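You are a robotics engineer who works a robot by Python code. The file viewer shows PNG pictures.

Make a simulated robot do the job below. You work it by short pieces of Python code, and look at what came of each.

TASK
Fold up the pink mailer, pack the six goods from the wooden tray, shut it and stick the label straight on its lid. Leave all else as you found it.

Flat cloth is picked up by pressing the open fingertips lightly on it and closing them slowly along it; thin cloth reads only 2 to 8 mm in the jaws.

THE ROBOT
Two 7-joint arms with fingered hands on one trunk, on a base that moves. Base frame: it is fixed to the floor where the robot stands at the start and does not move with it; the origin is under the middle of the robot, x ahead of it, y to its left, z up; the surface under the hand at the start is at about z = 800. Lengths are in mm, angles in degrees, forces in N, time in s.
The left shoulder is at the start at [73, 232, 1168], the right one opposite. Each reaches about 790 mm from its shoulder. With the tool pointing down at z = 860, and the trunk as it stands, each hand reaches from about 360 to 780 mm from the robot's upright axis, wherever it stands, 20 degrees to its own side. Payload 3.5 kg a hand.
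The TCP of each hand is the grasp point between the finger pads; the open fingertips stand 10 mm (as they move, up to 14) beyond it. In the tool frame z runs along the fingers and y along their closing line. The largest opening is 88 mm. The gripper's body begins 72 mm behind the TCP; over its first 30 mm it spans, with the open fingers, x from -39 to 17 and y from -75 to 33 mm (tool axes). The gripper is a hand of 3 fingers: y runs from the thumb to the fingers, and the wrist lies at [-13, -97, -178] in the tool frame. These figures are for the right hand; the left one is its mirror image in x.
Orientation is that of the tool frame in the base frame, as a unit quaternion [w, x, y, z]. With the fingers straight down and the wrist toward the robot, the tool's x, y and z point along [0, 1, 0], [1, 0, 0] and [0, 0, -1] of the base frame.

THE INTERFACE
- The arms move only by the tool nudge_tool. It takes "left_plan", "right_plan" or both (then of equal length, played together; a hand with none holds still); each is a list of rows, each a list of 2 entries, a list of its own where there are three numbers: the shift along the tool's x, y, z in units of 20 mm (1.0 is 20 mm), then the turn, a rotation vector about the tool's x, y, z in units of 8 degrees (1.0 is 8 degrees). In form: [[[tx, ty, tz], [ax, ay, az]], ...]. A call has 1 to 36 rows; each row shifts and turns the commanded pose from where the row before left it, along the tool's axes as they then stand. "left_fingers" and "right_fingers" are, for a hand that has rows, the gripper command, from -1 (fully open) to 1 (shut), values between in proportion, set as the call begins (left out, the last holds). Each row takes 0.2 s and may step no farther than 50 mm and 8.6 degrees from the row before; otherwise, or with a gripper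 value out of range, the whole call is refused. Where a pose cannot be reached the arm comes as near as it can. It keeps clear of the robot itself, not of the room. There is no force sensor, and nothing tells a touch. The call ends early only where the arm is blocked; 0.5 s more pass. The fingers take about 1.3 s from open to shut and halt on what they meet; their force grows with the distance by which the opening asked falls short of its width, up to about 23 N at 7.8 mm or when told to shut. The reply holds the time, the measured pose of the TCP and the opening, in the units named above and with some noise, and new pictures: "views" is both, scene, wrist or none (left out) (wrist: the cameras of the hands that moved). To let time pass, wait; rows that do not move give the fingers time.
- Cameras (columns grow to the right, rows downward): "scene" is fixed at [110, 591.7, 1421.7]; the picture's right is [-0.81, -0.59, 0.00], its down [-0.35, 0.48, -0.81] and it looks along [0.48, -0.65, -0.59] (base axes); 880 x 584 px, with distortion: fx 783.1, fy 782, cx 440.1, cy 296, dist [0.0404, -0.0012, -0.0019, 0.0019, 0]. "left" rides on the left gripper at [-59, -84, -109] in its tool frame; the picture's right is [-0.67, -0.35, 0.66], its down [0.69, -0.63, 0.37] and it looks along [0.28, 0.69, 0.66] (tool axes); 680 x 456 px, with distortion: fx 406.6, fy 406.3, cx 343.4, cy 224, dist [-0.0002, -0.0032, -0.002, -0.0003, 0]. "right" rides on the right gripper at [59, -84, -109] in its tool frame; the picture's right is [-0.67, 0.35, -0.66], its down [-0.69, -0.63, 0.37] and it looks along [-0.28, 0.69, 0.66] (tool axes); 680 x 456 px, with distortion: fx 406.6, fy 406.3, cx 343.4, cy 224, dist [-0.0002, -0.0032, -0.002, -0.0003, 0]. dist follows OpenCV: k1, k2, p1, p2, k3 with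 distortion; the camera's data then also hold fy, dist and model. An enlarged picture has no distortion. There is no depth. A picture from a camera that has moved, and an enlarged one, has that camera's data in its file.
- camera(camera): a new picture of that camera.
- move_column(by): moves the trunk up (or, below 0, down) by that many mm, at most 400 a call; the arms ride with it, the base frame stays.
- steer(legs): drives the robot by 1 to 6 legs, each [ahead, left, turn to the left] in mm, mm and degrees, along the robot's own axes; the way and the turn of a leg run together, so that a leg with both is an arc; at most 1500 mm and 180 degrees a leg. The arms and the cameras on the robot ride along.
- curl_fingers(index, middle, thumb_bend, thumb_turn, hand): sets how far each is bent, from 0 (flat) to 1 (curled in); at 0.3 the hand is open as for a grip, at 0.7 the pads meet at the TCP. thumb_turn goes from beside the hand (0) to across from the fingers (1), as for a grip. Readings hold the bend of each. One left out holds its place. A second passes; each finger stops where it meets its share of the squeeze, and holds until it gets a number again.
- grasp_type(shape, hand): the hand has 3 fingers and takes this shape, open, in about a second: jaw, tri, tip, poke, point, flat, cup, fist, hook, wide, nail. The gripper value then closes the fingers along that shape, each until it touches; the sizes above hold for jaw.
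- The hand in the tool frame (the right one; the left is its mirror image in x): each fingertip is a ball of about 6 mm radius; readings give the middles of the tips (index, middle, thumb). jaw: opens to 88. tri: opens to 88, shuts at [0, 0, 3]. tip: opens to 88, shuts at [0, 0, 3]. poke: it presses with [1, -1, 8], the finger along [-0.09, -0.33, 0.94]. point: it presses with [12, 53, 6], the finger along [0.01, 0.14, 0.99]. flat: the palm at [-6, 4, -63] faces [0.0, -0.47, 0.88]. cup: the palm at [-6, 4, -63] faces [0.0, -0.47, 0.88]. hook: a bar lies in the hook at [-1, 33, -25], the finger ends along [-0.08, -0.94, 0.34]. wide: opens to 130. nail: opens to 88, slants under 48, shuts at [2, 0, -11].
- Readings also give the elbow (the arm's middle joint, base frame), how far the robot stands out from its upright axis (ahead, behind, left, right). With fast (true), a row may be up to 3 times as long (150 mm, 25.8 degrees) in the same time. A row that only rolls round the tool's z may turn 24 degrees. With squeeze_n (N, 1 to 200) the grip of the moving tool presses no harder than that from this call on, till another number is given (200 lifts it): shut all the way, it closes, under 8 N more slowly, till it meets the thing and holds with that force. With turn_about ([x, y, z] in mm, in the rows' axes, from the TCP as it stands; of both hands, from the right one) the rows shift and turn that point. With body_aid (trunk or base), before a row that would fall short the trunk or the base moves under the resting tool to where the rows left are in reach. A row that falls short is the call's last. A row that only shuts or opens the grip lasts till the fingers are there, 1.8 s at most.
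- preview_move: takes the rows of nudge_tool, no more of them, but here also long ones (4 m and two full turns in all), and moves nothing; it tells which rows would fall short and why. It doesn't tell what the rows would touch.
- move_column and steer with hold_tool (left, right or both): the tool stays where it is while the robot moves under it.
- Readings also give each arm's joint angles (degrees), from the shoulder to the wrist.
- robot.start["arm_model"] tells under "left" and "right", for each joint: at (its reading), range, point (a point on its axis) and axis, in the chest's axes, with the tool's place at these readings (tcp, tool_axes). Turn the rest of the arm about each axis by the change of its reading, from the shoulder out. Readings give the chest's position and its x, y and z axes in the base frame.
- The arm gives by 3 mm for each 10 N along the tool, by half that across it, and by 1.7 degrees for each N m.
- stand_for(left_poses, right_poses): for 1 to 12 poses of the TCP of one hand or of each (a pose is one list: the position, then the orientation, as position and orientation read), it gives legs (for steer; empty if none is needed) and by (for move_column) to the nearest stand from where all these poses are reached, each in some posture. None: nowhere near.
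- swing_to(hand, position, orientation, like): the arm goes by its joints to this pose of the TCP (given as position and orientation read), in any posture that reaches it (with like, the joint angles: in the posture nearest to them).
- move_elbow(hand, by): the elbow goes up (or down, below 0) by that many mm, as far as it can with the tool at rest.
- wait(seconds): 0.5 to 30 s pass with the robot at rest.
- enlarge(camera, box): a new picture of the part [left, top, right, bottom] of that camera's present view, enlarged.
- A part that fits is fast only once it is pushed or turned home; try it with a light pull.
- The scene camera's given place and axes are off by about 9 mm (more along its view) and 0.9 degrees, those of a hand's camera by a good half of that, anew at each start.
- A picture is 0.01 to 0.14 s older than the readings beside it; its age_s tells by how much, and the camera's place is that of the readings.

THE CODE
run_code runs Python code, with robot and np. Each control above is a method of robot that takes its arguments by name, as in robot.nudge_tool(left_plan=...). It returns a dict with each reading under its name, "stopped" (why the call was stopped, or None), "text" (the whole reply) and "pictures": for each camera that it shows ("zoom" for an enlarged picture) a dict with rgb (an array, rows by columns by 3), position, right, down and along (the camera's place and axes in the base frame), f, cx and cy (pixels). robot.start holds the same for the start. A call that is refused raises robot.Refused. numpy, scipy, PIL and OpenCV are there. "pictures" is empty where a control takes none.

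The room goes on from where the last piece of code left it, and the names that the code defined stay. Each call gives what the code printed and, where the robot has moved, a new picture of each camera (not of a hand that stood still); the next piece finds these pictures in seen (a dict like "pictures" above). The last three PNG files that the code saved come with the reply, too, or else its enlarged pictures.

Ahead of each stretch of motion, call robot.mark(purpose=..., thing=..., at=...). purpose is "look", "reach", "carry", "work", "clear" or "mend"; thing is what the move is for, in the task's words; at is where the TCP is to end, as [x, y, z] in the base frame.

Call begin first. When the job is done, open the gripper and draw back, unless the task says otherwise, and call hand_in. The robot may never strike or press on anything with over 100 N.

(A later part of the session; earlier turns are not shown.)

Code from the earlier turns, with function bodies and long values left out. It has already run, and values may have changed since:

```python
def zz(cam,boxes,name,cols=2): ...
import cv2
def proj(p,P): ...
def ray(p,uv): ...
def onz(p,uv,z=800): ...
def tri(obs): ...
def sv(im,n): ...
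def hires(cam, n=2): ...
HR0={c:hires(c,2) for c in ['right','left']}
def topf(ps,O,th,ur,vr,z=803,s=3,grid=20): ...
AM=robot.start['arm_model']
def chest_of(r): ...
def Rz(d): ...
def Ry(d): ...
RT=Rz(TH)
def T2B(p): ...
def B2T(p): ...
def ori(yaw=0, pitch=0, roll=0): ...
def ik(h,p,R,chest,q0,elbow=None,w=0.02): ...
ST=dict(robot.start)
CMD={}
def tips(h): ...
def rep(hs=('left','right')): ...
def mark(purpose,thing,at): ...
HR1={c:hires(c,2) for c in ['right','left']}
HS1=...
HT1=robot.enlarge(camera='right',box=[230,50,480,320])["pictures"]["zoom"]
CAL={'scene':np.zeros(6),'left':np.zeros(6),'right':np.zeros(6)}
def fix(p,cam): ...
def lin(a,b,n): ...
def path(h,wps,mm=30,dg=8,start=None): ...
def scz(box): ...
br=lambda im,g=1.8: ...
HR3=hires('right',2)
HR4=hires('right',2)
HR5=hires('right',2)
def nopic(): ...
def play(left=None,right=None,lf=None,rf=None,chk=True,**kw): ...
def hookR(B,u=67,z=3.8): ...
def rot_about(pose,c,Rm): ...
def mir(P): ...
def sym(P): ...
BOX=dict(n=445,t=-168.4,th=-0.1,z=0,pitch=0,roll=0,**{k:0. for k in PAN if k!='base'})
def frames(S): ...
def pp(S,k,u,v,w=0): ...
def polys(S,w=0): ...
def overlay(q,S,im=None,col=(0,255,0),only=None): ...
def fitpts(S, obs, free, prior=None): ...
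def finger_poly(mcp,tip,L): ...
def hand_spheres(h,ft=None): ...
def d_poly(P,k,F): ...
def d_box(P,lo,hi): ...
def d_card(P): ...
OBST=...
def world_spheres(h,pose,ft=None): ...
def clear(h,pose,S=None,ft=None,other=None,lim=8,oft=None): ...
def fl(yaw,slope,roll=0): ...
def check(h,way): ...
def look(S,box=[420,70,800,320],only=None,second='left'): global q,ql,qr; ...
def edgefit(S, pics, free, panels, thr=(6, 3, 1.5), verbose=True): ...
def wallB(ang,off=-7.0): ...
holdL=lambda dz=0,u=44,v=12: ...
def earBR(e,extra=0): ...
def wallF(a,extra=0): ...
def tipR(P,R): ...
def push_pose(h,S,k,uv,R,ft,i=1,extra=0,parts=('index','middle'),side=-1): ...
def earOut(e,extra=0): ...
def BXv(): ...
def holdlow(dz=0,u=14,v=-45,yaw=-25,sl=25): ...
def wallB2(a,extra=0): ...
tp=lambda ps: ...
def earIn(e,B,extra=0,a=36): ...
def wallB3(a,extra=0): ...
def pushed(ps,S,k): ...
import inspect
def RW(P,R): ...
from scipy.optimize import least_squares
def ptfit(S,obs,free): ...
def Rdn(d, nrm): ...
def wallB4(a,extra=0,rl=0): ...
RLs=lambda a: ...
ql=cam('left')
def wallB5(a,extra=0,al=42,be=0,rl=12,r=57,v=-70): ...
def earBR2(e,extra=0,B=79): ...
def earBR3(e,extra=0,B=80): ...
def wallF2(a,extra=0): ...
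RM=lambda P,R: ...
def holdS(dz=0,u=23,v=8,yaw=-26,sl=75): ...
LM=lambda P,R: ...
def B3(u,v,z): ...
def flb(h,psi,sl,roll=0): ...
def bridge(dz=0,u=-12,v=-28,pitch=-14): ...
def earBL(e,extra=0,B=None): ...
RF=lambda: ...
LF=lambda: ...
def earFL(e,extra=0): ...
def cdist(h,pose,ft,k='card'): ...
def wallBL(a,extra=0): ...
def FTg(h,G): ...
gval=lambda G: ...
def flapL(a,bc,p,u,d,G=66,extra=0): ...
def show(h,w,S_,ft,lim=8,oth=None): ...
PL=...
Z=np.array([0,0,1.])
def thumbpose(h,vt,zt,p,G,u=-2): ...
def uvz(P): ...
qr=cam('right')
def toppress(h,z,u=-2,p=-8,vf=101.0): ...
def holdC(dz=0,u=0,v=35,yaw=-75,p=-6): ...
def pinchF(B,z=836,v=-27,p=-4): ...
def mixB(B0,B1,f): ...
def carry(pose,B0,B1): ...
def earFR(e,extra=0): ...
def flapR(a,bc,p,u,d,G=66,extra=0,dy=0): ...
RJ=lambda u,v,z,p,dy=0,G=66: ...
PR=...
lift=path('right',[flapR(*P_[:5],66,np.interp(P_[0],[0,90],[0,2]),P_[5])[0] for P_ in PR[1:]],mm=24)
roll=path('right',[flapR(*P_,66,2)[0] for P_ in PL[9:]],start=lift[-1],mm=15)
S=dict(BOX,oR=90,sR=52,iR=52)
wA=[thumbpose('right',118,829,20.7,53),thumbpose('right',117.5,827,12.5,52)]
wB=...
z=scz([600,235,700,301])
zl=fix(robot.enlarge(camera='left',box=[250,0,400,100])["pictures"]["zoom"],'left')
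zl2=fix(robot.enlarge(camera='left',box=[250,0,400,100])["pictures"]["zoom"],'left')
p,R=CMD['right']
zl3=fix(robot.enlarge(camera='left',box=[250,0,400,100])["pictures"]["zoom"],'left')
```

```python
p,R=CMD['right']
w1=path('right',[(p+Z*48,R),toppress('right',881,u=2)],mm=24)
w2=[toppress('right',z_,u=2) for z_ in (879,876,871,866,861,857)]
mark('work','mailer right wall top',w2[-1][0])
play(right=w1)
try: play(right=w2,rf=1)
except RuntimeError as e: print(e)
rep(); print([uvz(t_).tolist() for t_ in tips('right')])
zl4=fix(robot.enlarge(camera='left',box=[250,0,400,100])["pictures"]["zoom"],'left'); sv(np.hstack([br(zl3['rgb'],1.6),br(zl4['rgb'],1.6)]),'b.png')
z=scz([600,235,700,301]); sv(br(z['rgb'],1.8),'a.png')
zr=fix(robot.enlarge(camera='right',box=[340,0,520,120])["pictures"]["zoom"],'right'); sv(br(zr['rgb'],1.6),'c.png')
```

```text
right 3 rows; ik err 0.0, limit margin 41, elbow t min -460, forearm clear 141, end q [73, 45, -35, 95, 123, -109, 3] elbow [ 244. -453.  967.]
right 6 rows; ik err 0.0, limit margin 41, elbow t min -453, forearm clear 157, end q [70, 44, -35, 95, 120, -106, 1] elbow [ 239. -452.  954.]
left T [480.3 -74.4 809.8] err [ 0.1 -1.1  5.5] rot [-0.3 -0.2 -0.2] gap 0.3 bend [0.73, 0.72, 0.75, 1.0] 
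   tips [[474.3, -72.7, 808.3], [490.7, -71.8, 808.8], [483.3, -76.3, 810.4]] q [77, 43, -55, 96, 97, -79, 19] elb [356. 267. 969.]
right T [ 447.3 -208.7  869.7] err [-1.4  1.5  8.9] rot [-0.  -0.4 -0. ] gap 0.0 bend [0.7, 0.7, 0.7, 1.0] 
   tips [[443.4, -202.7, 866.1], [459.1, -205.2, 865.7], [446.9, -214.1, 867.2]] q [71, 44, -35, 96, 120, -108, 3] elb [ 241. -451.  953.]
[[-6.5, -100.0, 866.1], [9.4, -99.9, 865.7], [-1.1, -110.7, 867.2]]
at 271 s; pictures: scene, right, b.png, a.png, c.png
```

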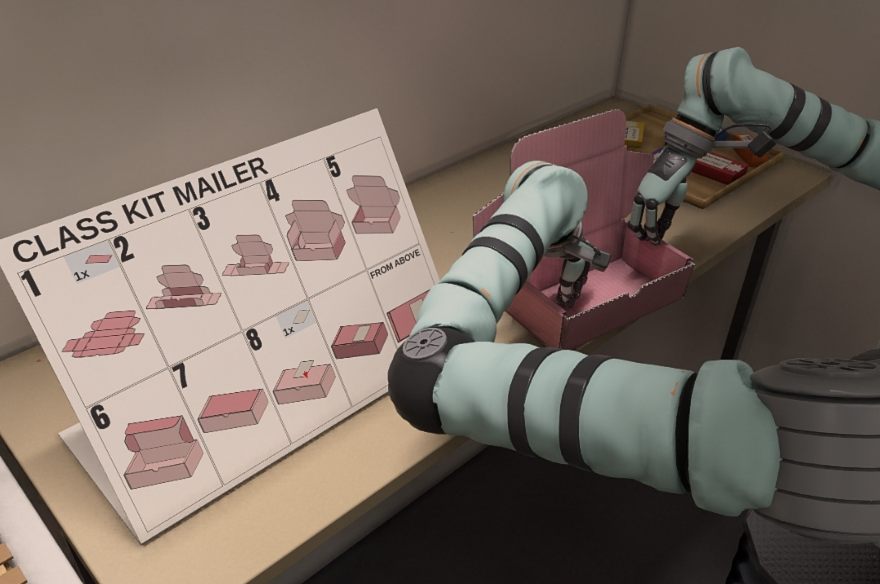

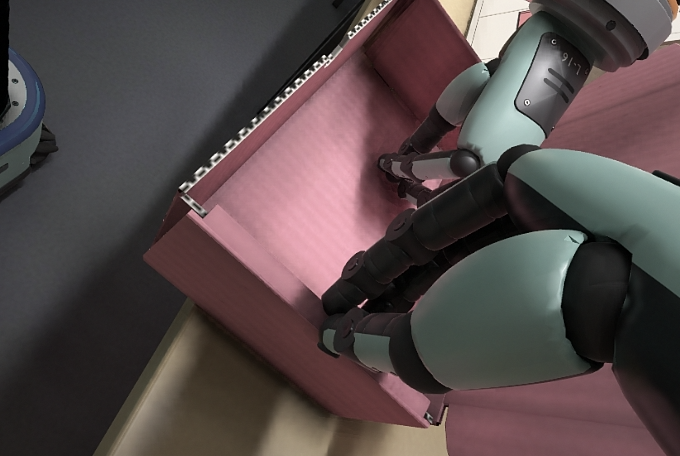

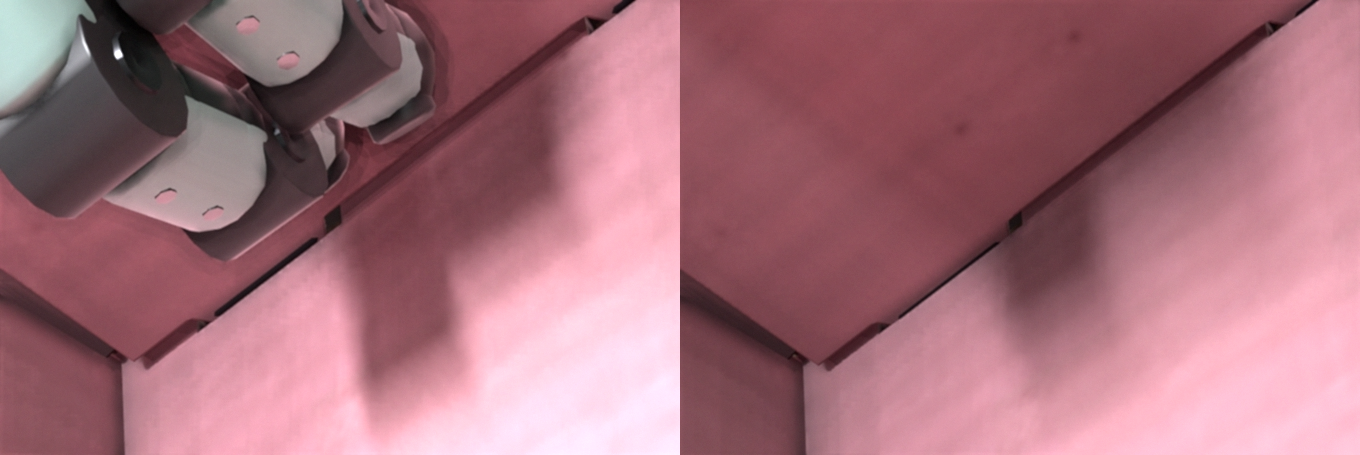

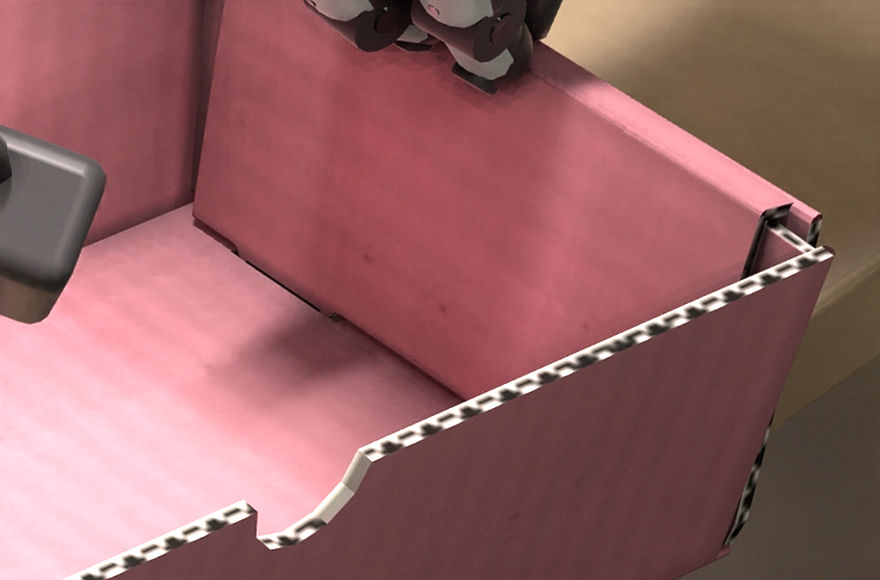

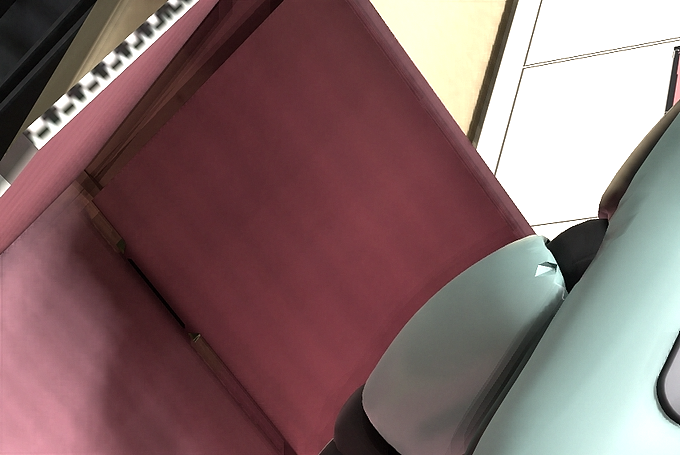

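```python
BOX.update(oR=90,sR=80,iR=100,sL=80,iL=100,eFR=90,eBR=90)
def desc(x):
    if isinstance(x,dict) and 'rgb' in x: return ('pic',x['rgb'].shape,np.round(x['position']).tolist(),round(x['f']))
    if isinstance(x,dict): return {k:desc(v) for k,v in x.items()}
    if isinstance(x,(list,tuple)): return [desc(v) for v in x]
    return type(x)
for k in ['HR0','HR1','HS1','HT1','HL2','HR3','HR4','HR5']: print(k,desc(globals()[k]))
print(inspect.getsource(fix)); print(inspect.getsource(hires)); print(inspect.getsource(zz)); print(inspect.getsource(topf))
print({k:v for k,v in ST.items() if not k.startswith(('left','right'))})
```

```text
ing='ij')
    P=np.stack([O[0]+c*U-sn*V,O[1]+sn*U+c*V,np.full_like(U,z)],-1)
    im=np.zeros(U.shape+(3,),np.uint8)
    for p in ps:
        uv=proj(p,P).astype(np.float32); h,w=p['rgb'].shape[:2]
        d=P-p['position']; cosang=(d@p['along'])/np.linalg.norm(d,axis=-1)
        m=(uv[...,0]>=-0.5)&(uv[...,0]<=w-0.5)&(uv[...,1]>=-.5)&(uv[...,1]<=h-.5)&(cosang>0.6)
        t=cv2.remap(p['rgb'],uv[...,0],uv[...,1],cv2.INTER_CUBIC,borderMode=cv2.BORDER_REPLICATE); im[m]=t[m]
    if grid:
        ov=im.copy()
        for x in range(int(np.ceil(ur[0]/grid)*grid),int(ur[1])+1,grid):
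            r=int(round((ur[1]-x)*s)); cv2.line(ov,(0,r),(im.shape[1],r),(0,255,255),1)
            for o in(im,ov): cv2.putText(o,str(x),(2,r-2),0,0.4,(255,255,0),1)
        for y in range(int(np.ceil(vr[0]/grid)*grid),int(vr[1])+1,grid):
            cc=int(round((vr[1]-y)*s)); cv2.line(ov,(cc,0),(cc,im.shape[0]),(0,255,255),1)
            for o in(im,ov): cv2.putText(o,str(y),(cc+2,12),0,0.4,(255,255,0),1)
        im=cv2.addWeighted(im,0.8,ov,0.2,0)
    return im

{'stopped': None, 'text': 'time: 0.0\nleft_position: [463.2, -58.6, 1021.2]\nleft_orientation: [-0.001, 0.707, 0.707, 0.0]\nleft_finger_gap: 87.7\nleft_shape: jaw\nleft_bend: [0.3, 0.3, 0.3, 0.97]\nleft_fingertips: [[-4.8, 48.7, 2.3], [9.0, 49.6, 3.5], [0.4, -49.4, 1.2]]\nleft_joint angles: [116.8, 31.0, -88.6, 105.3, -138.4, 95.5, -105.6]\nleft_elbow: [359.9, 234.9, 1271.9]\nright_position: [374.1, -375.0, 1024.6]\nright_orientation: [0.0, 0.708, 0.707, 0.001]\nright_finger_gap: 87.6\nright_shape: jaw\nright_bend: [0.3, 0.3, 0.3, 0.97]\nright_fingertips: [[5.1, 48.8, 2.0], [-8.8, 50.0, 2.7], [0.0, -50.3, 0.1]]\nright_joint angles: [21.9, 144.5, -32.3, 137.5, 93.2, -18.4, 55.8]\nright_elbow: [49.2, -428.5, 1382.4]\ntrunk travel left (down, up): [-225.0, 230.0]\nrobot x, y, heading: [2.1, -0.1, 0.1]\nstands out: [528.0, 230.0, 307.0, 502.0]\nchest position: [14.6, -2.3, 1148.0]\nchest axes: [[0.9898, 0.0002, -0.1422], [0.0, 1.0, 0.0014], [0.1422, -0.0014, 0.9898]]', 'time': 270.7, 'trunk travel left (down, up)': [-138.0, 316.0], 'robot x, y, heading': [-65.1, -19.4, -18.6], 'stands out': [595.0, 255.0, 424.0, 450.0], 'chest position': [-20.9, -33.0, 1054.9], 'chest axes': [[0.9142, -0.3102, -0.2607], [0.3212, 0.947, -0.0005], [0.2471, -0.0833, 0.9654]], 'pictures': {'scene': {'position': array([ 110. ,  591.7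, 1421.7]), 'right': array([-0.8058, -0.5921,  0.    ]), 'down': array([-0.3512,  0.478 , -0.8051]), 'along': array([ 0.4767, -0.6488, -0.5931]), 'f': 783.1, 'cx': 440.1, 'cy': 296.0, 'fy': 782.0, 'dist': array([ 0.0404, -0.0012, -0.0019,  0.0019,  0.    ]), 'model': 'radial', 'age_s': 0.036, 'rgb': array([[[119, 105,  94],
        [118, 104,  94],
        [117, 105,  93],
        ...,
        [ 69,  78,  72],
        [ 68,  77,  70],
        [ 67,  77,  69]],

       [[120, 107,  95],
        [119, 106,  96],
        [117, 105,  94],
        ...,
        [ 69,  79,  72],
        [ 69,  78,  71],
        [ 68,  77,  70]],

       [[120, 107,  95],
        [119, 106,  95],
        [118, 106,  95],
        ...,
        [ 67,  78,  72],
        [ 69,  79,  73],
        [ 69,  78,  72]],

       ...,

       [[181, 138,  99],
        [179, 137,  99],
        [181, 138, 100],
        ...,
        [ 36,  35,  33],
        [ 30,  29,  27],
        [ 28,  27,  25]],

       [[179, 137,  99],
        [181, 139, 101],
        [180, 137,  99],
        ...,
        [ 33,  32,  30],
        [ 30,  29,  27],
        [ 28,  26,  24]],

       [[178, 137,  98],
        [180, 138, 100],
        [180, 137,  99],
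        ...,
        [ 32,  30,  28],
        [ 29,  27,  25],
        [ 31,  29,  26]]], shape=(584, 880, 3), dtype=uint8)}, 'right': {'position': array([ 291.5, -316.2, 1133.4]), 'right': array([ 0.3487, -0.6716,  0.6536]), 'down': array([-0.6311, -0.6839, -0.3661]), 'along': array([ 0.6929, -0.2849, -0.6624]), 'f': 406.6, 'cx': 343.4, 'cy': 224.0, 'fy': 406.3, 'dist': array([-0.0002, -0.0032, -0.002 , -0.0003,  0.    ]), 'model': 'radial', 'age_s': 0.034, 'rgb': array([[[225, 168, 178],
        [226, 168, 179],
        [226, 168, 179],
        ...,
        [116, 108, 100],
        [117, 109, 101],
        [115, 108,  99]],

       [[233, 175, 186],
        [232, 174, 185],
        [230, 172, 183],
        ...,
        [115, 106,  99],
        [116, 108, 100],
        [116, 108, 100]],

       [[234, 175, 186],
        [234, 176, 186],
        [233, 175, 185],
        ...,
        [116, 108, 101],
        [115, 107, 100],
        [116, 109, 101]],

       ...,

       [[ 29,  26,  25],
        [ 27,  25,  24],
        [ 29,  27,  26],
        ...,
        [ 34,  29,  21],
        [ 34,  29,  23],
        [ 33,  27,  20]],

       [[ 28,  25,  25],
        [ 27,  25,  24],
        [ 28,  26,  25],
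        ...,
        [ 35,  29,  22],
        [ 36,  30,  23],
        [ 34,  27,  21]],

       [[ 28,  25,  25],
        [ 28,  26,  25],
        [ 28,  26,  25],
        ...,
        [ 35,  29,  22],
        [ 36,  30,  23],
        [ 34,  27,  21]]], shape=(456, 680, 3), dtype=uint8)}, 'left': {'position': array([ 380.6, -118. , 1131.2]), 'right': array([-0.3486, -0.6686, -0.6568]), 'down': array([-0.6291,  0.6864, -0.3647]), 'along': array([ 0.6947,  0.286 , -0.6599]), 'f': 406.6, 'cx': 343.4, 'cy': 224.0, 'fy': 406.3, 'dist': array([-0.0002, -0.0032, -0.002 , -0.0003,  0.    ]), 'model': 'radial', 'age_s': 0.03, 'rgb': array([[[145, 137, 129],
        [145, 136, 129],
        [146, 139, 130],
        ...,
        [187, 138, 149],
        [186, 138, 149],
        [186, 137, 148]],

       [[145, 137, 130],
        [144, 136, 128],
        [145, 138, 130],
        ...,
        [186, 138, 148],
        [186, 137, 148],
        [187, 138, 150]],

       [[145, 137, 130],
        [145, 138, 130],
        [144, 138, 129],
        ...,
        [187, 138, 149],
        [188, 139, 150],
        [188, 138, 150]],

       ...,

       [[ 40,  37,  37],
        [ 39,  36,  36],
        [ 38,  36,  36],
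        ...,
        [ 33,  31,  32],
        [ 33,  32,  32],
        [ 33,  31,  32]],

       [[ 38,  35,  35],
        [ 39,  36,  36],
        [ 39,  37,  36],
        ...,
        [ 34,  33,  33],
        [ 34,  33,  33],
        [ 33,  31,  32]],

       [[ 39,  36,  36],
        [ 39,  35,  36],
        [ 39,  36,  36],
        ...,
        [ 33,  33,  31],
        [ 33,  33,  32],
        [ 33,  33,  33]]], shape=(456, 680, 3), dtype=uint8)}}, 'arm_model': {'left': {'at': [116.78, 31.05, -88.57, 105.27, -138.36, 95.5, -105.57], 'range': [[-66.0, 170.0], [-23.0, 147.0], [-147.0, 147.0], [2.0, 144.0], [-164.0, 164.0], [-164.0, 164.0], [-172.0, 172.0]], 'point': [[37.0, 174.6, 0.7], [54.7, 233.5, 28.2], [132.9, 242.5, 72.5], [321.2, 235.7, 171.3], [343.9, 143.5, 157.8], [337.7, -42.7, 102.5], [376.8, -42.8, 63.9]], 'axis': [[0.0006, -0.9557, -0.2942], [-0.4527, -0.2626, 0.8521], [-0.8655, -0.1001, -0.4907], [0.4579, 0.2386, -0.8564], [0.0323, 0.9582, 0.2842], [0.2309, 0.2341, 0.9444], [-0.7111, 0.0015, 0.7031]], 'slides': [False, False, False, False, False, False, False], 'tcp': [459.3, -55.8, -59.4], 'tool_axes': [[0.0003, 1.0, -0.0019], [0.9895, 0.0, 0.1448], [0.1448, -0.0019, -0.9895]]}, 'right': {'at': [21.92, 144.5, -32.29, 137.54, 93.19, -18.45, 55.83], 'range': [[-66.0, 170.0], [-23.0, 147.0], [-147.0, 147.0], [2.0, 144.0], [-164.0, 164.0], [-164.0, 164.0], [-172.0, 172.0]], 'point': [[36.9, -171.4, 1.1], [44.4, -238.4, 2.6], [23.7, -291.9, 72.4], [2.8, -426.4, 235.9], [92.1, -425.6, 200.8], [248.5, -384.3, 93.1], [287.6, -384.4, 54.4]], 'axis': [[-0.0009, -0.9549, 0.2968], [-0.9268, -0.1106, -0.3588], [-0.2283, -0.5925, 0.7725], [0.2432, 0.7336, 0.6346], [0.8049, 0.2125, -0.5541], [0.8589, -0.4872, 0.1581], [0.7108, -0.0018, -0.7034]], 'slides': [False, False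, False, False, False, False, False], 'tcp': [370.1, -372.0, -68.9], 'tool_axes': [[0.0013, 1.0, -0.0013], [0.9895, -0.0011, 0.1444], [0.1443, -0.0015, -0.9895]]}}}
at 271 s; pictures: none, as the robot has not moved
```

```python
for k in ['HR0','HR1','HS1','HT1','HL2','HR3','HR4','HR5']: print(k,str(desc(globals()[k]))[:420])
print(CAL)
```

```text
HR0 {'right': [('pic', (455, 680, 3), [292.0, -316.0, 1133.0], 812), ('pic', (455, 680, 3), [292.0, -316.0, 1133.0], 811), ('pic', (455, 680, 3), [292.0, -316.0, 1133.0], 804), ('pic', (455, 680, 3), [292.0, -316.0, 1133.0], 803)], 'left': [('pic', (455, 680, 3), [381.0, -118.0, 1131.0], 812), ('pic', (455, 680, 3), [381.0, -118.0, 1131.0], 811), ('pic', (455, 680, 3), [381.0, -118.0, 1131.0], 804), ('pic', (455, 680, 3)
HR1 {'right': [('pic', (455, 680, 3), [111.0, -450.0, 1136.0], 812), ('pic', (455, 680, 3), [111.0, -450.0, 1136.0], 811), ('pic', (455, 680, 3), [111.0, -450.0, 1136.0], 804), ('pic', (455, 680, 3), [111.0, -450.0, 1136.0], 803)], 'left': [('pic', (455, 680, 3), [234.0, -272.0, 1131.0], 812), ('pic', (455, 680, 3), [234.0, -272.0, 1131.0], 811), ('pic', (455, 680, 3), [234.0, -272.0, 1131.0], 804), ('pic', (455, 680, 3)
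HS1 [('pic', (580, 880, 3), [110.0, 592.0, 1422.0], 3788), ('pic', (580, 880, 3), [110.0, 592.0, 1422.0], 3788), ('pic', (580, 880, 3), [110.0, 592.0, 1422.0], 3783), ('pic', (580, 880, 3), [110.0, 592.0, 1422.0], 3788), ('pic', (580, 880, 3), [110.0, 592.0, 1422.0], 2910)]
HT1 ('pic', (455, 680, 3), [111.0, -450.0, 1136.0], 686)
HL2 [('pic', (455, 680, 3), [400.0, -254.0, 999.0], 812), ('pic', (455, 680, 3), [400.0, -254.0, 999.0], 811), ('pic', (455, 680, 3), [400.0, -254.0, 999.0], 804), ('pic', (455, 680, 3), [400.0, -254.0, 999.0], 803)]
HR3 [('pic', (455, 680, 3), [293.0, -395.0, 1016.0], 812), ('pic', (455, 680, 3), [293.0, -395.0, 1016.0], 811), ('pic', (455, 680, 3), [293.0, -395.0, 1016.0], 804), ('pic', (455, 680, 3), [293.0, -395.0, 1016.0], 803)]
HR4 [('pic', (455, 680, 3), [139.0, -429.0, 1053.0], 812), ('pic', (455, 680, 3), [139.0, -429.0, 1053.0], 811), ('pic', (455, 680, 3), [139.0, -429.0, 1053.0], 804), ('pic', (455, 680, 3), [139.0, -429.0, 1053.0], 803)]
HR5 [('pic', (455, 680, 3), [368.0, -370.0, 965.0], 812), ('pic', (455, 680, 3), [368.0, -370.0, 965.0], 811), ('pic', (455, 680, 3), [368.0, -370.0, 965.0], 804), ('pic', (455, 680, 3), [368.0, -370.0, 965.0], 803)]
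(ps, O, th, ur, vr, z=803, s=3, grid=20)
{'scene': array([ -4.80676084,  -3.76192452, -10.55364247,  -0.52058826,
         0.02944057,  -0.60562678]), 'left': array([-0.45849334,  7.77342843, -0.9717195 , -0.1492886 , -0.14020092,
       -0.0707224 ]), 'right': array([-4.94475983, -3.32612628, 12.79908171,  0.55376537, -0.12478768,
        0.06746054])}
at 271 s; pictures: none, as the robot has not moved
```

```python
PS=fix(HS1[4],'scene'); PT=fix(HT1,'right')
V0=[fix(p,'right') for p in HR0['right']]; V3=[fix(p,'right') for p in HR3]; V4=[fix(p,'right') for p in HR4]; V5=[fix(p,'right') for p in HR5]; V1=[fix(p,'right') for p in HR1['right']]
print(PS['position'],PT['position'],V0[0]['position'],V3[0]['position'],V4[0]['position'],V5[0]['position'])
ims=[br(topf(v,(0,0),0,(470,820),(-700,-400),z=825,s=1.6,grid=50),1.7) for v in ([PS],[PT],V0,V3,V4,V5)]
sv(np.vstack([np.hstack(ims[:3]),np.hstack(ims[3:])]),'a.png'); sv(br(PS['rgb'],1.7),'b.png'); sv(br(PT['rgb'],1.7),'c.png')
```

```text
[  -2.01261882  609.62808568 1430.98844079] [ 200.74793005 -420.0835224  1125.6113144 ] [ 353.41794258 -253.56541035 1122.90763105] [ 369.44567688 -333.2338336  1005.02923253] [ 228.14772575 -390.99086147 1049.37914813] [ 439.01188347 -294.60921453  954.43329571]
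at 271 s; pictures: a.png, b.png, c.png
```

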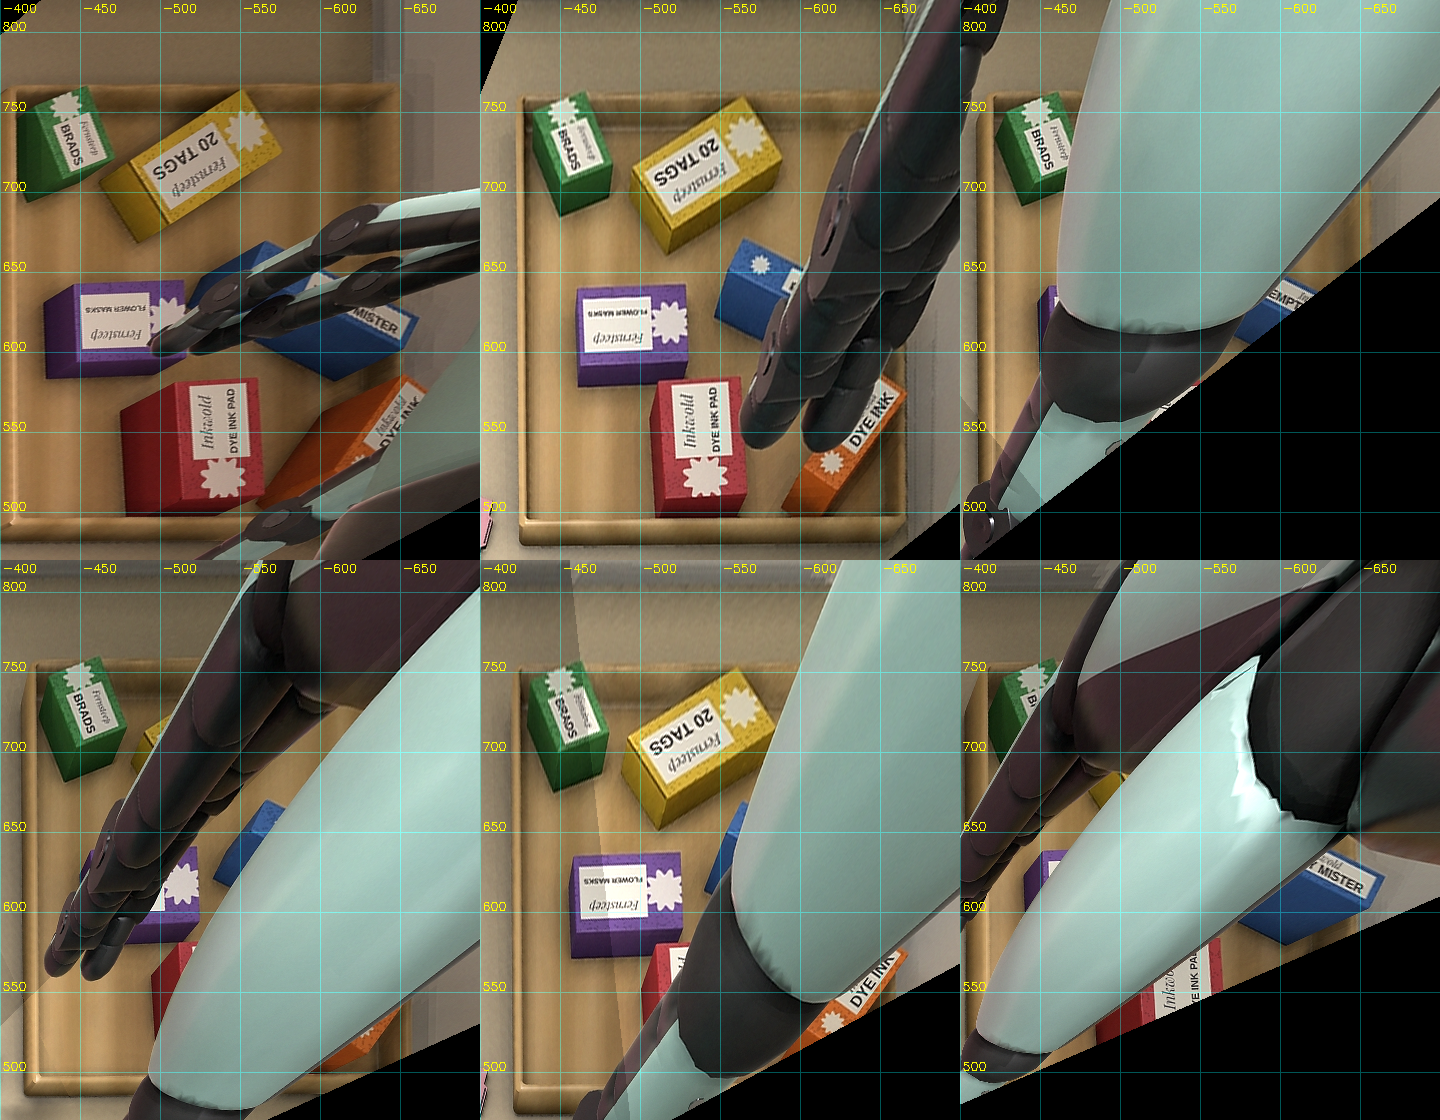

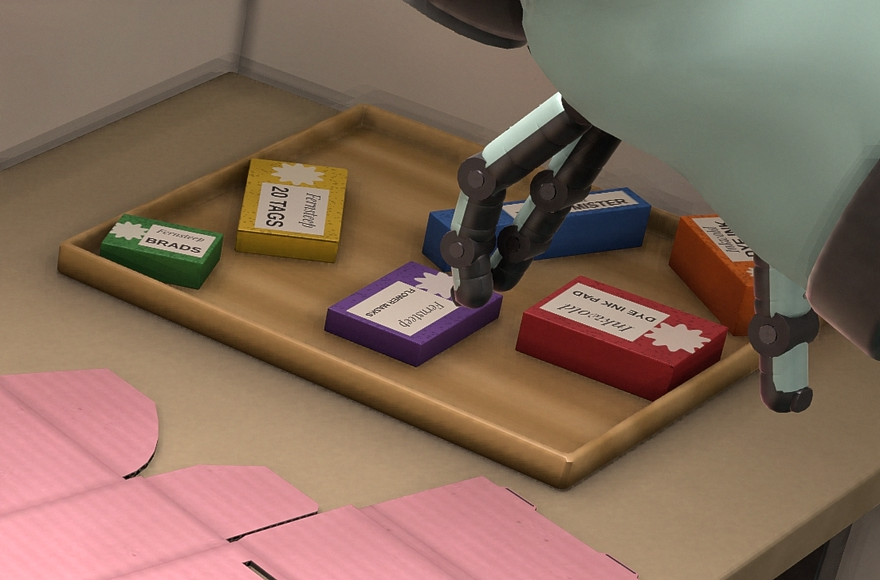

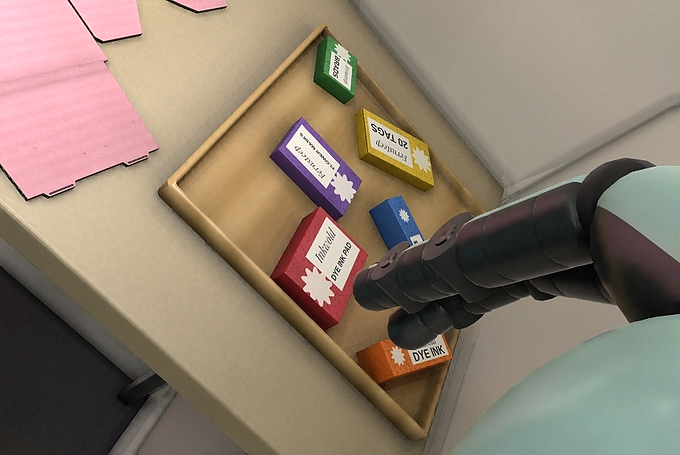

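```python
def crop(p,box,s):
    x0,y0,x1,y1=box; q_=dict(p); q_['rgb']=cv2.resize(p['rgb'][y0:y1,x0:x1],None,fx=s,fy=s,interpolation=cv2.INTER_CUBIC)
    q_['f']=p['f']*s; q_['fy']=p.get('fy',p['f'])*s; q_['cx']=(p['cx']-x0+0.5)*s-0.5; q_['cy']=(p['cy']-y0+0.5)*s-0.5; return q_
PT2=crop(PT,(250,20,480,410),2.5); PN=scz([660,110,790,196])
sv(br(PT2['rgb'],1.7),'a.png'); sv(br(PN['rgb'],2),'b.png')
```

```text
at 271 s; pictures: a.png, b.png
```

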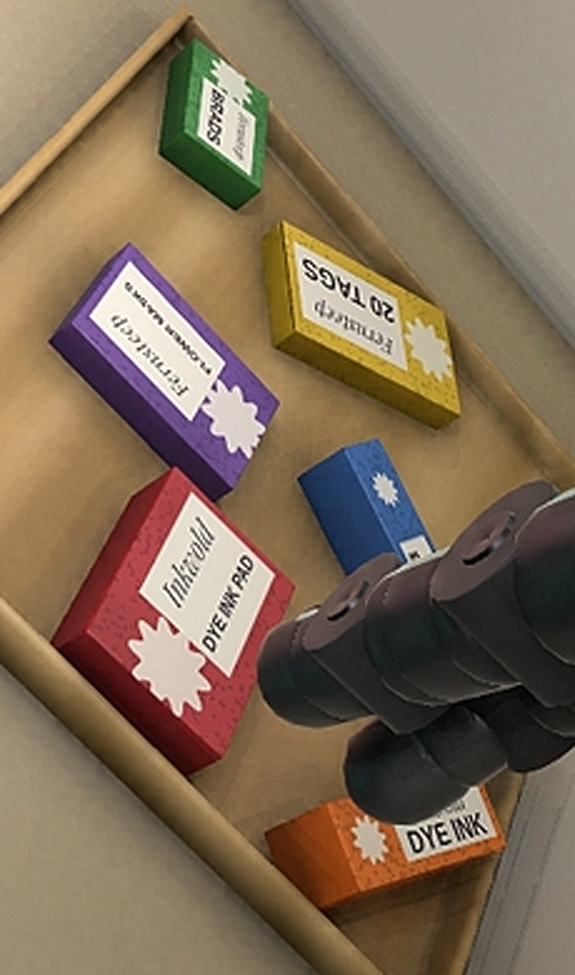

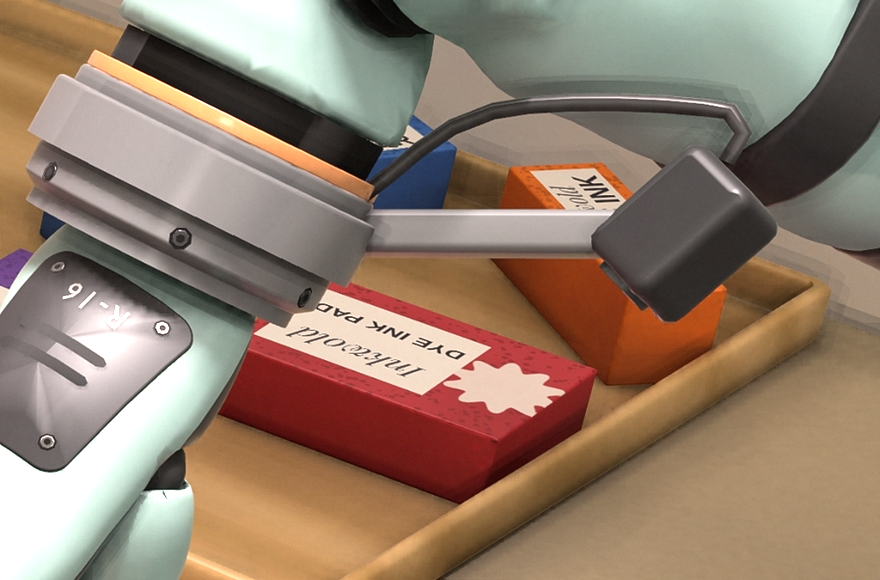

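```python
def corners(g,zf):
    n,t,yaw,L,W,H=g; return np.array([np.array([n,t,zf])+Rz(yaw)@np.array([a*L/2,b_*W/2,c*H]) for c in (1,0) for a,b_ in((1,1),(1,-1),(-1,-1),(-1,1))])
G0={'green':[736,-458,20,50,33,18],'yellow':[722,-545,-57,82,42,18],'purple':[618,-495,-90,70,48,14],'blue':[640,-605,-120,105,22,25],'red':[545,-540,0,76,50,24],'orange':[550,-637,-33,75,24,28]}
PK={'green':[(PS,p) for p in[(124,214),(223,233),(202,259),(199,288),(219,258)]]+[(PT2,p) for p in[(193,40),(270,98),(260,186),(182,125),(160,149),(236,210)]],
'yellow':[(PS,p) for p in[(251,158),(349,168),(339,241),(238,229),(236,250),(335,263)]]+[(PT2,p) for p in[(285,221),(448,314),(461,417),(297,328),(275,347),(441,428)]],
'purple':[(PS,p) for p in[(412,262),(502,293),(419,341),(327,307),(325,332),(417,366),(499,317)]]+[(PT2,p) for p in[(130,243),(281,400),(50,342)]],
'blue':[(PS,p) for p in[(429,212),(628,187),(651,206),(423,251),(643,246)]]+[(PT2,p) for p in[(348,449),(379,438),(297,477)]]+[(PN,(457,148))],
'red':[(PS,p) for p in[(580,276),(727,327),(673,367),(523,312),(516,350),(721,359)]]+[(PT2,p) for p in[(175,466),(297,585),(221,757),(85,632)]]+[(PN,(597,369)),(PN,(497,442))],
'orange':[(PS,p) for p in[(681,215),(669,262),(736,335)]]+[(PT2,p) for p in[(326,806),(505,843),(265,832)]]+[(PN,p) for p in[(509,167),(606,162),(725,285),(607,384)]]}
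names=list(G0); x=np.r_[np.array([G0[k] for k in names],float).ravel(),806.]
def res(x,A=None):
    r=[];As=[]; j=0
    for i,k in enumerate(names):
        C=corners(x[6*i:6*i+6],x[-1])
        for p,px in PK[k]:
            e=np.cross(C-p['position'],ray(p,px)); a=np.argmin(np.linalg.norm(e,axis=1)) if A is None else A[j]; As.append(a); r.append(e[a]); j+=1
    return np.concatenate(r),As
for it in range(4):
    A=res(x)[1]; x=least_squares(lambda x:res(x,A)[0],x,loss='soft_l1').x
GD={k:x[6*i:6*i+6] for i,k in enumerate(names)}; ZF=x[-1]
r=np.linalg.norm(res(x)[0].reshape(-1,3),axis=1); print('floor',ZF.round(1),'res',r.round(1))
for k in names: print(k,GD[k].round(1))
def drawc(p,Cs,im=None,col=(0,255,0)):
    im=br(p['rgb'],1.6) if im is None else im
    for C in Cs:
        uv=proj(p,C)
        for a,b_ in[(0,1),(1,2),(2,3),(3,0),(4,5),(5,6),(6,7),(7,4),(0,4),(1,5),(2,6),(3,7)]:
            if np.abs(uv[[a,b_]]).max()<9000: cv2.line(im,tuple((uv[a]*16).astype(int).tolist()),tuple((uv[b_]*16).astype(int).tolist()),col,1,cv2.LINE_AA,4)
    return im
Cs=[corners(GD[k],ZF) for k in names]; sv(drawc(PS,Cs),'a.png'); sv(drawc(PT2,Cs),'b.png')
for nme,px in [('FL rim',(568,458)),('BL rim',(62,243)),('BR rim',(365,105))]: print(nme,[onz(PS,px,z_).round(0).tolist() for z_ in(815,820)])
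print(tri([(PS,(568,458)),(PT,(170,183))]),tri([(PS,(62,243)),(PT,(325,27))]),tri([(PN,(826,285)),(PT,(424,433))]))
```

```text
floor 805.5 res [1.  0.3 1.5 0.6 0.1 1.  0.6 0.6 1.  0.9 0.5 0.9 0.6 0.5 0.4 0.6 1.  0.8
 1.2 0.4 0.9 0.5 1.1 1.1 0.4 1.  1.  1.5 0.6 0.8 0.3 0.9 0.7 0.8 2.8 0.7
 2.5 1.2 5.3 4.5 9.2 0.6 0.5 0.4 0.4 0.1 1.  2.2 0.8 1.2 0.7 0.3 0.3 0.6
 0.1 0.7 0.8 0.3 0.6 0.8 0.6 1.2 0.6 0.7]
green [ 745.7 -458.5   21.3   48.3   35.4   13.3]
yellow [ 733.3 -546.2  -57.4   85.2   47.3   10.8]
purple [ 628.7 -497.1  -87.9   69.1   48.6   11.4]
blue [ 641.1 -608.8 -126.5  110.2   20.5   22.2]
red [ 547.3 -539.3    3.6   73.3   51.8   18.3]
orange [ 544.4 -630.1  -35.7   72.9   24.9   25.2]
FL rim [[503.0, -426.0, 815.0], [499.0, -417.0, 820.0]]
BL rim [[778.0, -424.0, 815.0], [772.0, -415.0, 820.0]]
BR rim [[778.0, -669.0, 815.0], [772.0, -658.0, 820.0]]
(array([ 503.59247785, -426.9006392 ,  814.11959992]), [0.09547621000969073, 0.09547621000977267]) (array([ 780.84377783, -427.28466277,  812.24604177]), [0.7271641991582506, 0.7271641991581672]) (array([ 504.09741964, -670.39128419,  815.7426267 ]), [0.4709485454966636, 0.470948545496716])
at 271 s; pictures: a.png, b.png
```

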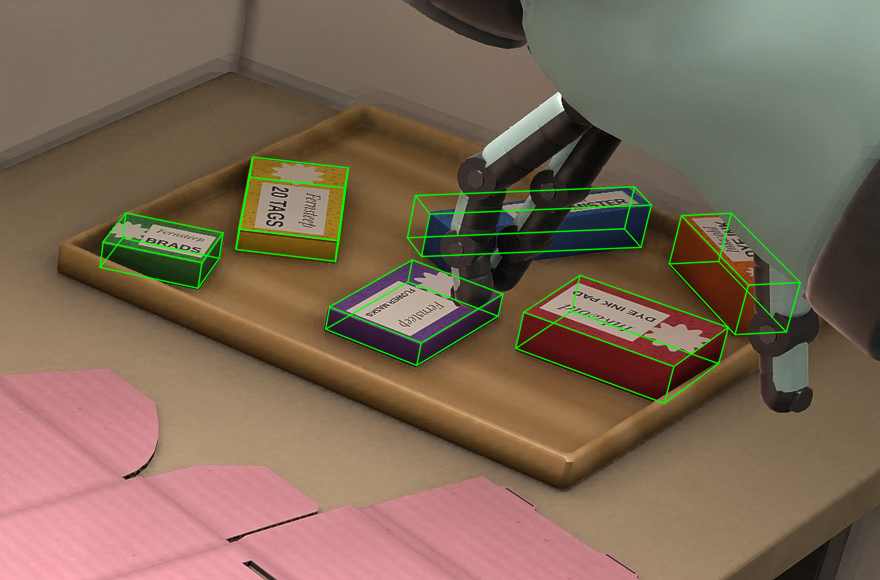

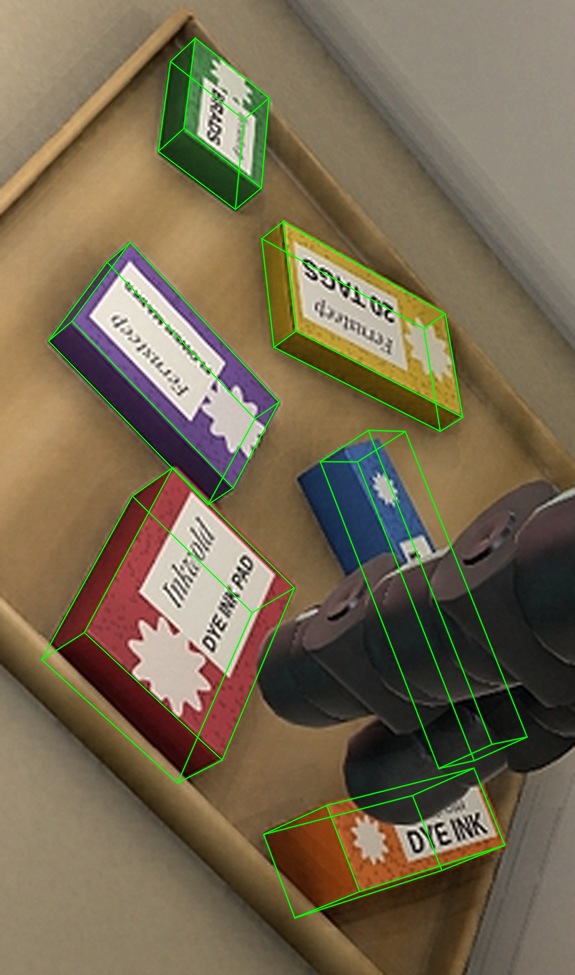

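```python
# yaw ~ -121: +a points to the right-front end; +b is the far side
ob=[(PS,(429,212),3),(PS,(423,251),7),(PS,(628,187),0),(PS,(651,206),1),(PS,(643,246),5),(PT2,(348,449),2),(PT2,(379,438),3),(PT2,(297,477),6),(PN,(457,148),1)]
f=lambda g:np.concatenate([np.cross(corners(g,ZF)[a]-p['position'],ray(p,px)) for p,px,a in ob])
s_=least_squares(f,np.array([636,-604,-121,103,20,22.])); GD['blue']=s_.x; print(s_.x.round(1),np.linalg.norm(s_.fun.reshape(-1,3),axis=1).round(1))
Cs=[corners(GD[k],ZF) for k in names]; sv(np.hstack([drawc(PS,Cs),drawc(PN,Cs)]),'a.png')
im=np.full((640,600,3),230,np.uint8)
px=lambda P:(int((-410-P[1])*2),int((800-P[0])*2))
cv2.rectangle(im,px((782,-425)),px((502,-672)),(120,80,30),12)
for k in names:
    C=corners(GD[k],ZF)[:4]; cv2.polylines(im,[np.array([px(c) for c in C])],True,(0,0,0),2); cv2.putText(im,k,px(GD[k][:2]+[0,15]),0,0.5,(200,0,0),1)
sv(im,'b.png')
```

```text
[ 634.6 -606.5 -117.8  106.8   20.8   21. ] [0.9 0.4 0.4 0.3 0.7 1.4 0.5 0.4 0.1]
at 271 s; pictures: a.png, b.png
```

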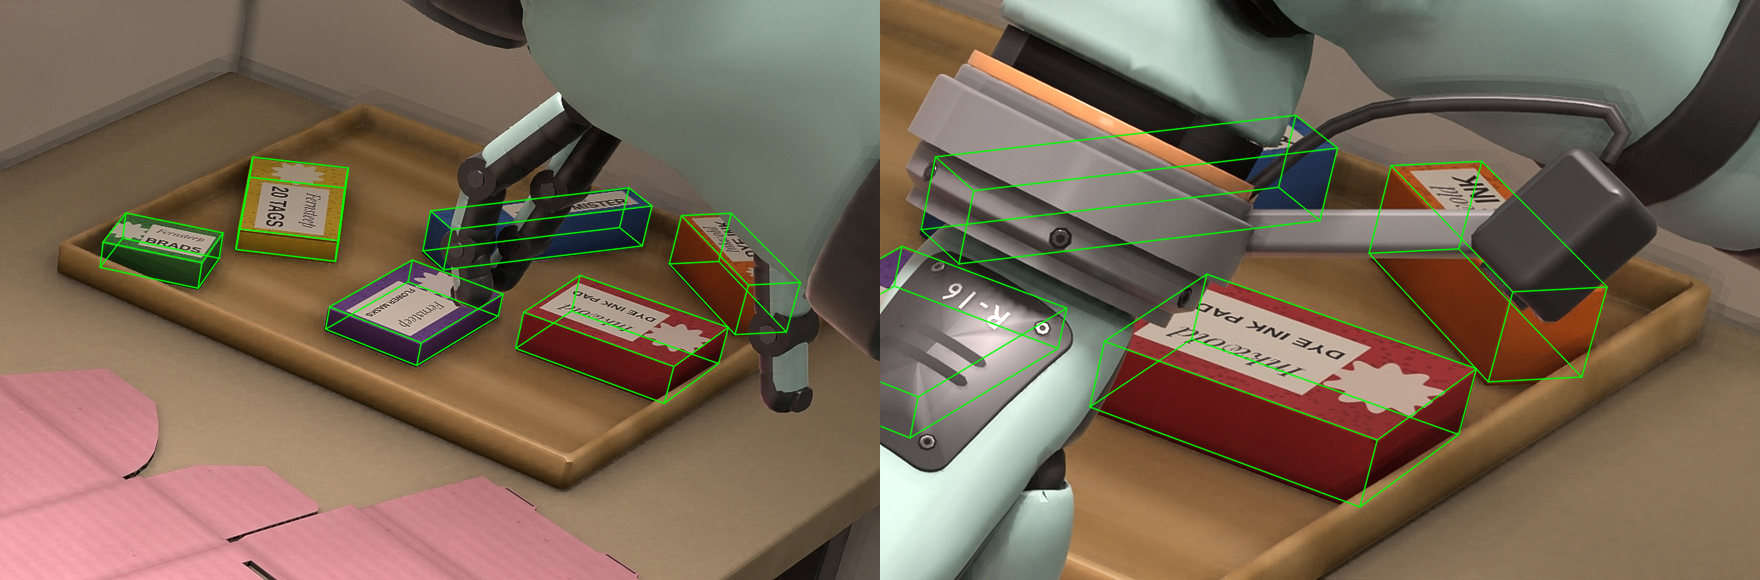

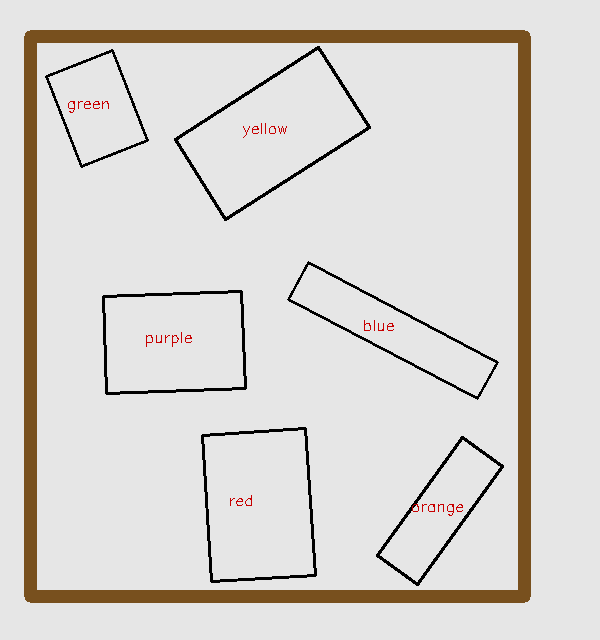

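```python
print(B2T([-65.1,-19.4,0]))
OBST['tray']=lambda P:d_box(P,(502,-672,800),(782,-426,815))
def fakeST(n,t,hd,col):
    # col: mm above the present trunk height
    f=col/90; rel=np.array([46.2+(12.5-46.2)*f,0,1055+93*f]); pit=15.1+(8.2-15.1)*f
    Rb=RT@Rz(hd); return {'chest position':T2B(np.array([n,t,0]))+Rb@rel,'chest axes':(Rb@Ry(pit)).T}
F0=fakeST(*B2T([-65.1,-19.4,0])[:2],-8,0); print(F0, ST['chest axes'])
```

```text
[-60.42043503 -31.0441787    0.        ]
{'chest position': array([ -21.31309946,  -34.13592009, 1055.        ]), 'chest axes': array([[ 0.91504446, -0.30794648, -0.26050451],
       [ 0.31895931,  0.94776841,  0.        ],
       [ 0.24689794, -0.08309034,  0.96547263]])} [[0.9142, -0.3102, -0.2607], [0.3212, 0.947, -0.0005], [0.2471, -0.0833, 0.9654]]
at 271 s; pictures: none, as the robot has not moved
```

```python
def ikS(h,p,R,q0,FS,elbow=None,w=0.02):
    q,e,pts=ik(h,T2B(p),RT@R,chest_of(FS),np.array(q0,float),None if elbow is None else T2B(elbow),w); return q,e,B2T(pts)
def reachS(h,pose,FS,start,q0,n=8):
    q=np.array(q0,float)
    for p,R in lin(start,pose,n): q,e,pts=ikS(h,p,R,q,FS)
    lo,hi=np.array(AM[h]['range']).T; m=np.minimum(q-lo,hi-q)
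    return q,e,pts,m
GR={'yellow':(32.6,0),'purple':(2.1,0),'blue':(-27.8,0),'red':(93.6,-6),'red2':(-86.4,0),'orange':(-35.7,0),'orange2':(-125.7,0),'green':(21.3,0)}
q0=[60,35,-28,100,90,-115,60]
for st_ in [(120,-40,-8,90),(150,-40,-20,90),(150,-40,-35,90),(150,-100,-10,90),(170,-10,-30,60)]:
    FS=fakeST(*st_); start=(np.array([st_[0]+400,-260,900.]),ori(10,0)); qs=ikS('right',*start,q0,FS)[0]; print(st_,qs.round(0))
    for k,(yw,pi) in GR.items():
        g=GD[k.rstrip('2')]; q,e,pts,m=reachS('right',(np.array([g[0],g[1],817.]),ori(yw,pi)),FS,start,qs)
        print('   %-8s e %.1f margin %.0f(j%d) q4 %.0f elbow %s wrist %s'%(k,e,m.min(),m.argmin()+1,q[3],pts[3].round(0),pts[5].round(0)))
```

```text
(120, -40, -8, 90) [  31.   42.  -24.  133.   71. -113.   74.]
   yellow   e 22.1 margin 9(j4) q4 11 elbow [ 402. -440. 1074.] wrist [ 635. -590.  998.]
   purple   e 0.0 margin 60(j4) q4 84 elbow [ 247. -502.  962.] wrist [ 532. -513.  995.]
   blue     e 0.0 margin 69(j4) q4 71 elbow [ 263. -508.  979.] wrist [ 543. -573.  995.]
   red      e 0.0 margin 32(j6) q4 53 elbow [ 300. -505. 1006.] wrist [ 565. -616. 1004.]
   red2     e 0.0 margin 27(j6) q4 94 elbow [ 252. -454.  919.] wrist [ 529. -443.  995.]
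   orange   e 0.0 margin 56(j4) q4 88 elbow [ 178. -527.  967.] wrist [ 458. -584.  995.]
   orange2  e 0.0 margin 17(j7) q4 61 elbow [ 321. -450.  961.] wrist [ 591. -544.  995.]
   green    e 0.0 margin 36(j4) q4 38 elbow [ 384. -430. 1020.] wrist [ 660. -506.  995.]
(150, -40, -20, 90) [  43.   32.  -34.  122.   69. -109.   67.]
   yellow   e 33.9 margin 9(j4) q4 11 elbow [ 385. -436. 1075.] wrist [ 621. -581.  999.]
   purple   e 0.0 margin 63(j2) q4 79 elbow [ 247. -497.  967.] wrist [ 532. -513.  995.]
   blue     e 0.0 margin 63(j4) q4 65 elbow [ 264. -503.  987.] wrist [ 543. -573.  995.]
   red      e 0.0 margin 34(j6) q4 45 elbow [ 304. -496. 1019.] wrist [ 565. -616. 1004.]
   red2     e 0.0 margin 30(j6) q4 89 elbow [ 251. -445.  922.] wrist [ 529. -443.  995.]
   orange   e 0.0 margin 59(j4) q4 85 elbow [ 178. -525.  970.] wrist [ 458. -584.  995.]
   orange2  e 0.0 margin 21(j7) q4 54 elbow [ 322. -445.  977.] wrist [ 591. -544.  995.]
   green    e 0.9 margin 9(j4) q4 11 elbow [ 404. -397. 1074.] wrist [ 659. -505.  995.]
(150, -40, -35, 90) [  54.   19.  -43.  107.   67. -102.   57.]
   yellow   e 78.1 margin 9(j4) q4 11 elbow [ 330. -413. 1078.] wrist [ 572. -547. 1001.]
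   purple   e 0.0 margin 45(j2) q4 57 elbow [ 250. -459.  996.] wrist [ 532. -513.  995.]
   blue     e 0.0 margin 30(j4) q4 32 elbow [ 285. -454. 1039.] wrist [ 543. -573.  995.]
   red      e 20.2 margin 9(j4) q4 11 elbow [ 314. -440. 1083.] wrist [ 542. -600. 1011.]
   red2     e 0.0 margin 38(j2) q4 70 elbow [ 245. -422.  955.] wrist [ 529. -443.  995.]
   orange   e 0.0 margin 57(j2) q4 66 elbow [ 184. -498.  985.] wrist [ 458. -584.  995.]
   orange2  e 11.5 margin 9(j4) q4 11 elbow [ 332. -408. 1076.] wrist [ 576. -537.  997.]
   green    e 47.5 margin 9(j4) q4 11 elbow [ 346. -377. 1075.] wrist [ 604. -476.  996.]
(150, -100, -10, 90) [  40.   34.  -35.  130.   68. -120.   84.]
   yellow   e 0.0 margin 37(j4) q4 39 elbow [ 389. -513. 1019.] wrist [ 658. -609.  995.]
   purple   e 0.0 margin 46(j4) q4 98 elbow [ 252. -569.  961.] wrist [ 532. -513.  995.]
   blue     e 0.0 margin 57(j4) q4 87 elbow [ 257. -576.  971.] wrist [ 543. -573.  995.]
   red      e 0.0 margin 37(j5) q4 75 elbow [ 281. -577.  988.] wrist [ 565. -616. 1004.]
   red2     e 0.0 margin 11(j6) q4 105 elbow [ 263. -476.  890.] wrist [ 529. -443.  995.]
   orange   e 0.0 margin 41(j4) q4 103 elbow [ 172. -593.  972.] wrist [ 458. -584.  995.]
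   orange2  e 0.0 margin 2(j6) q4 79 elbow [ 331. -451.  914.] wrist [ 591. -544.  995.]
   green    e 0.0 margin 58(j2) q4 61 elbow [ 373. -505.  988.] wrist [ 660. -506.  995.]
(170, -10, -30, 60) [  54.   27.  -35.  116.   75. -110.   62.]
   yellow   e 47.0 margin 9(j4) q4 11 elbow [ 373. -415. 1060.] wrist [ 607. -568.  998.]
   purple   e 0.0 margin 56(j2) q4 74 elbow [ 253. -465.  947.] wrist [ 532. -513.  995.]
   blue     e 0.0 margin 55(j4) q4 57 elbow [ 274. -473.  977.] wrist [ 543. -573.  995.]
   red      e 0.0 margin 26(j4) q4 28 elbow [ 326. -458. 1029.] wrist [ 565. -616. 1004.]
   red2     e 0.0 margin 30(j6) q4 86 elbow [ 253. -434.  914.] wrist [ 529. -443.  995.]
   orange   e 0.0 margin 65(j4) q4 79 elbow [ 189. -495.  948.] wrist [ 458. -584.  995.]
   orange2  e 0.0 margin 24(j7) q4 44 elbow [ 325. -434.  986.] wrist [ 591. -544.  995.]
   green    e 11.7 margin 9(j4) q4 11 elbow [ 393. -378. 1059.] wrist [ 646. -497.  995.]
at 271 s; pictures: none, as the robot has not moved
```

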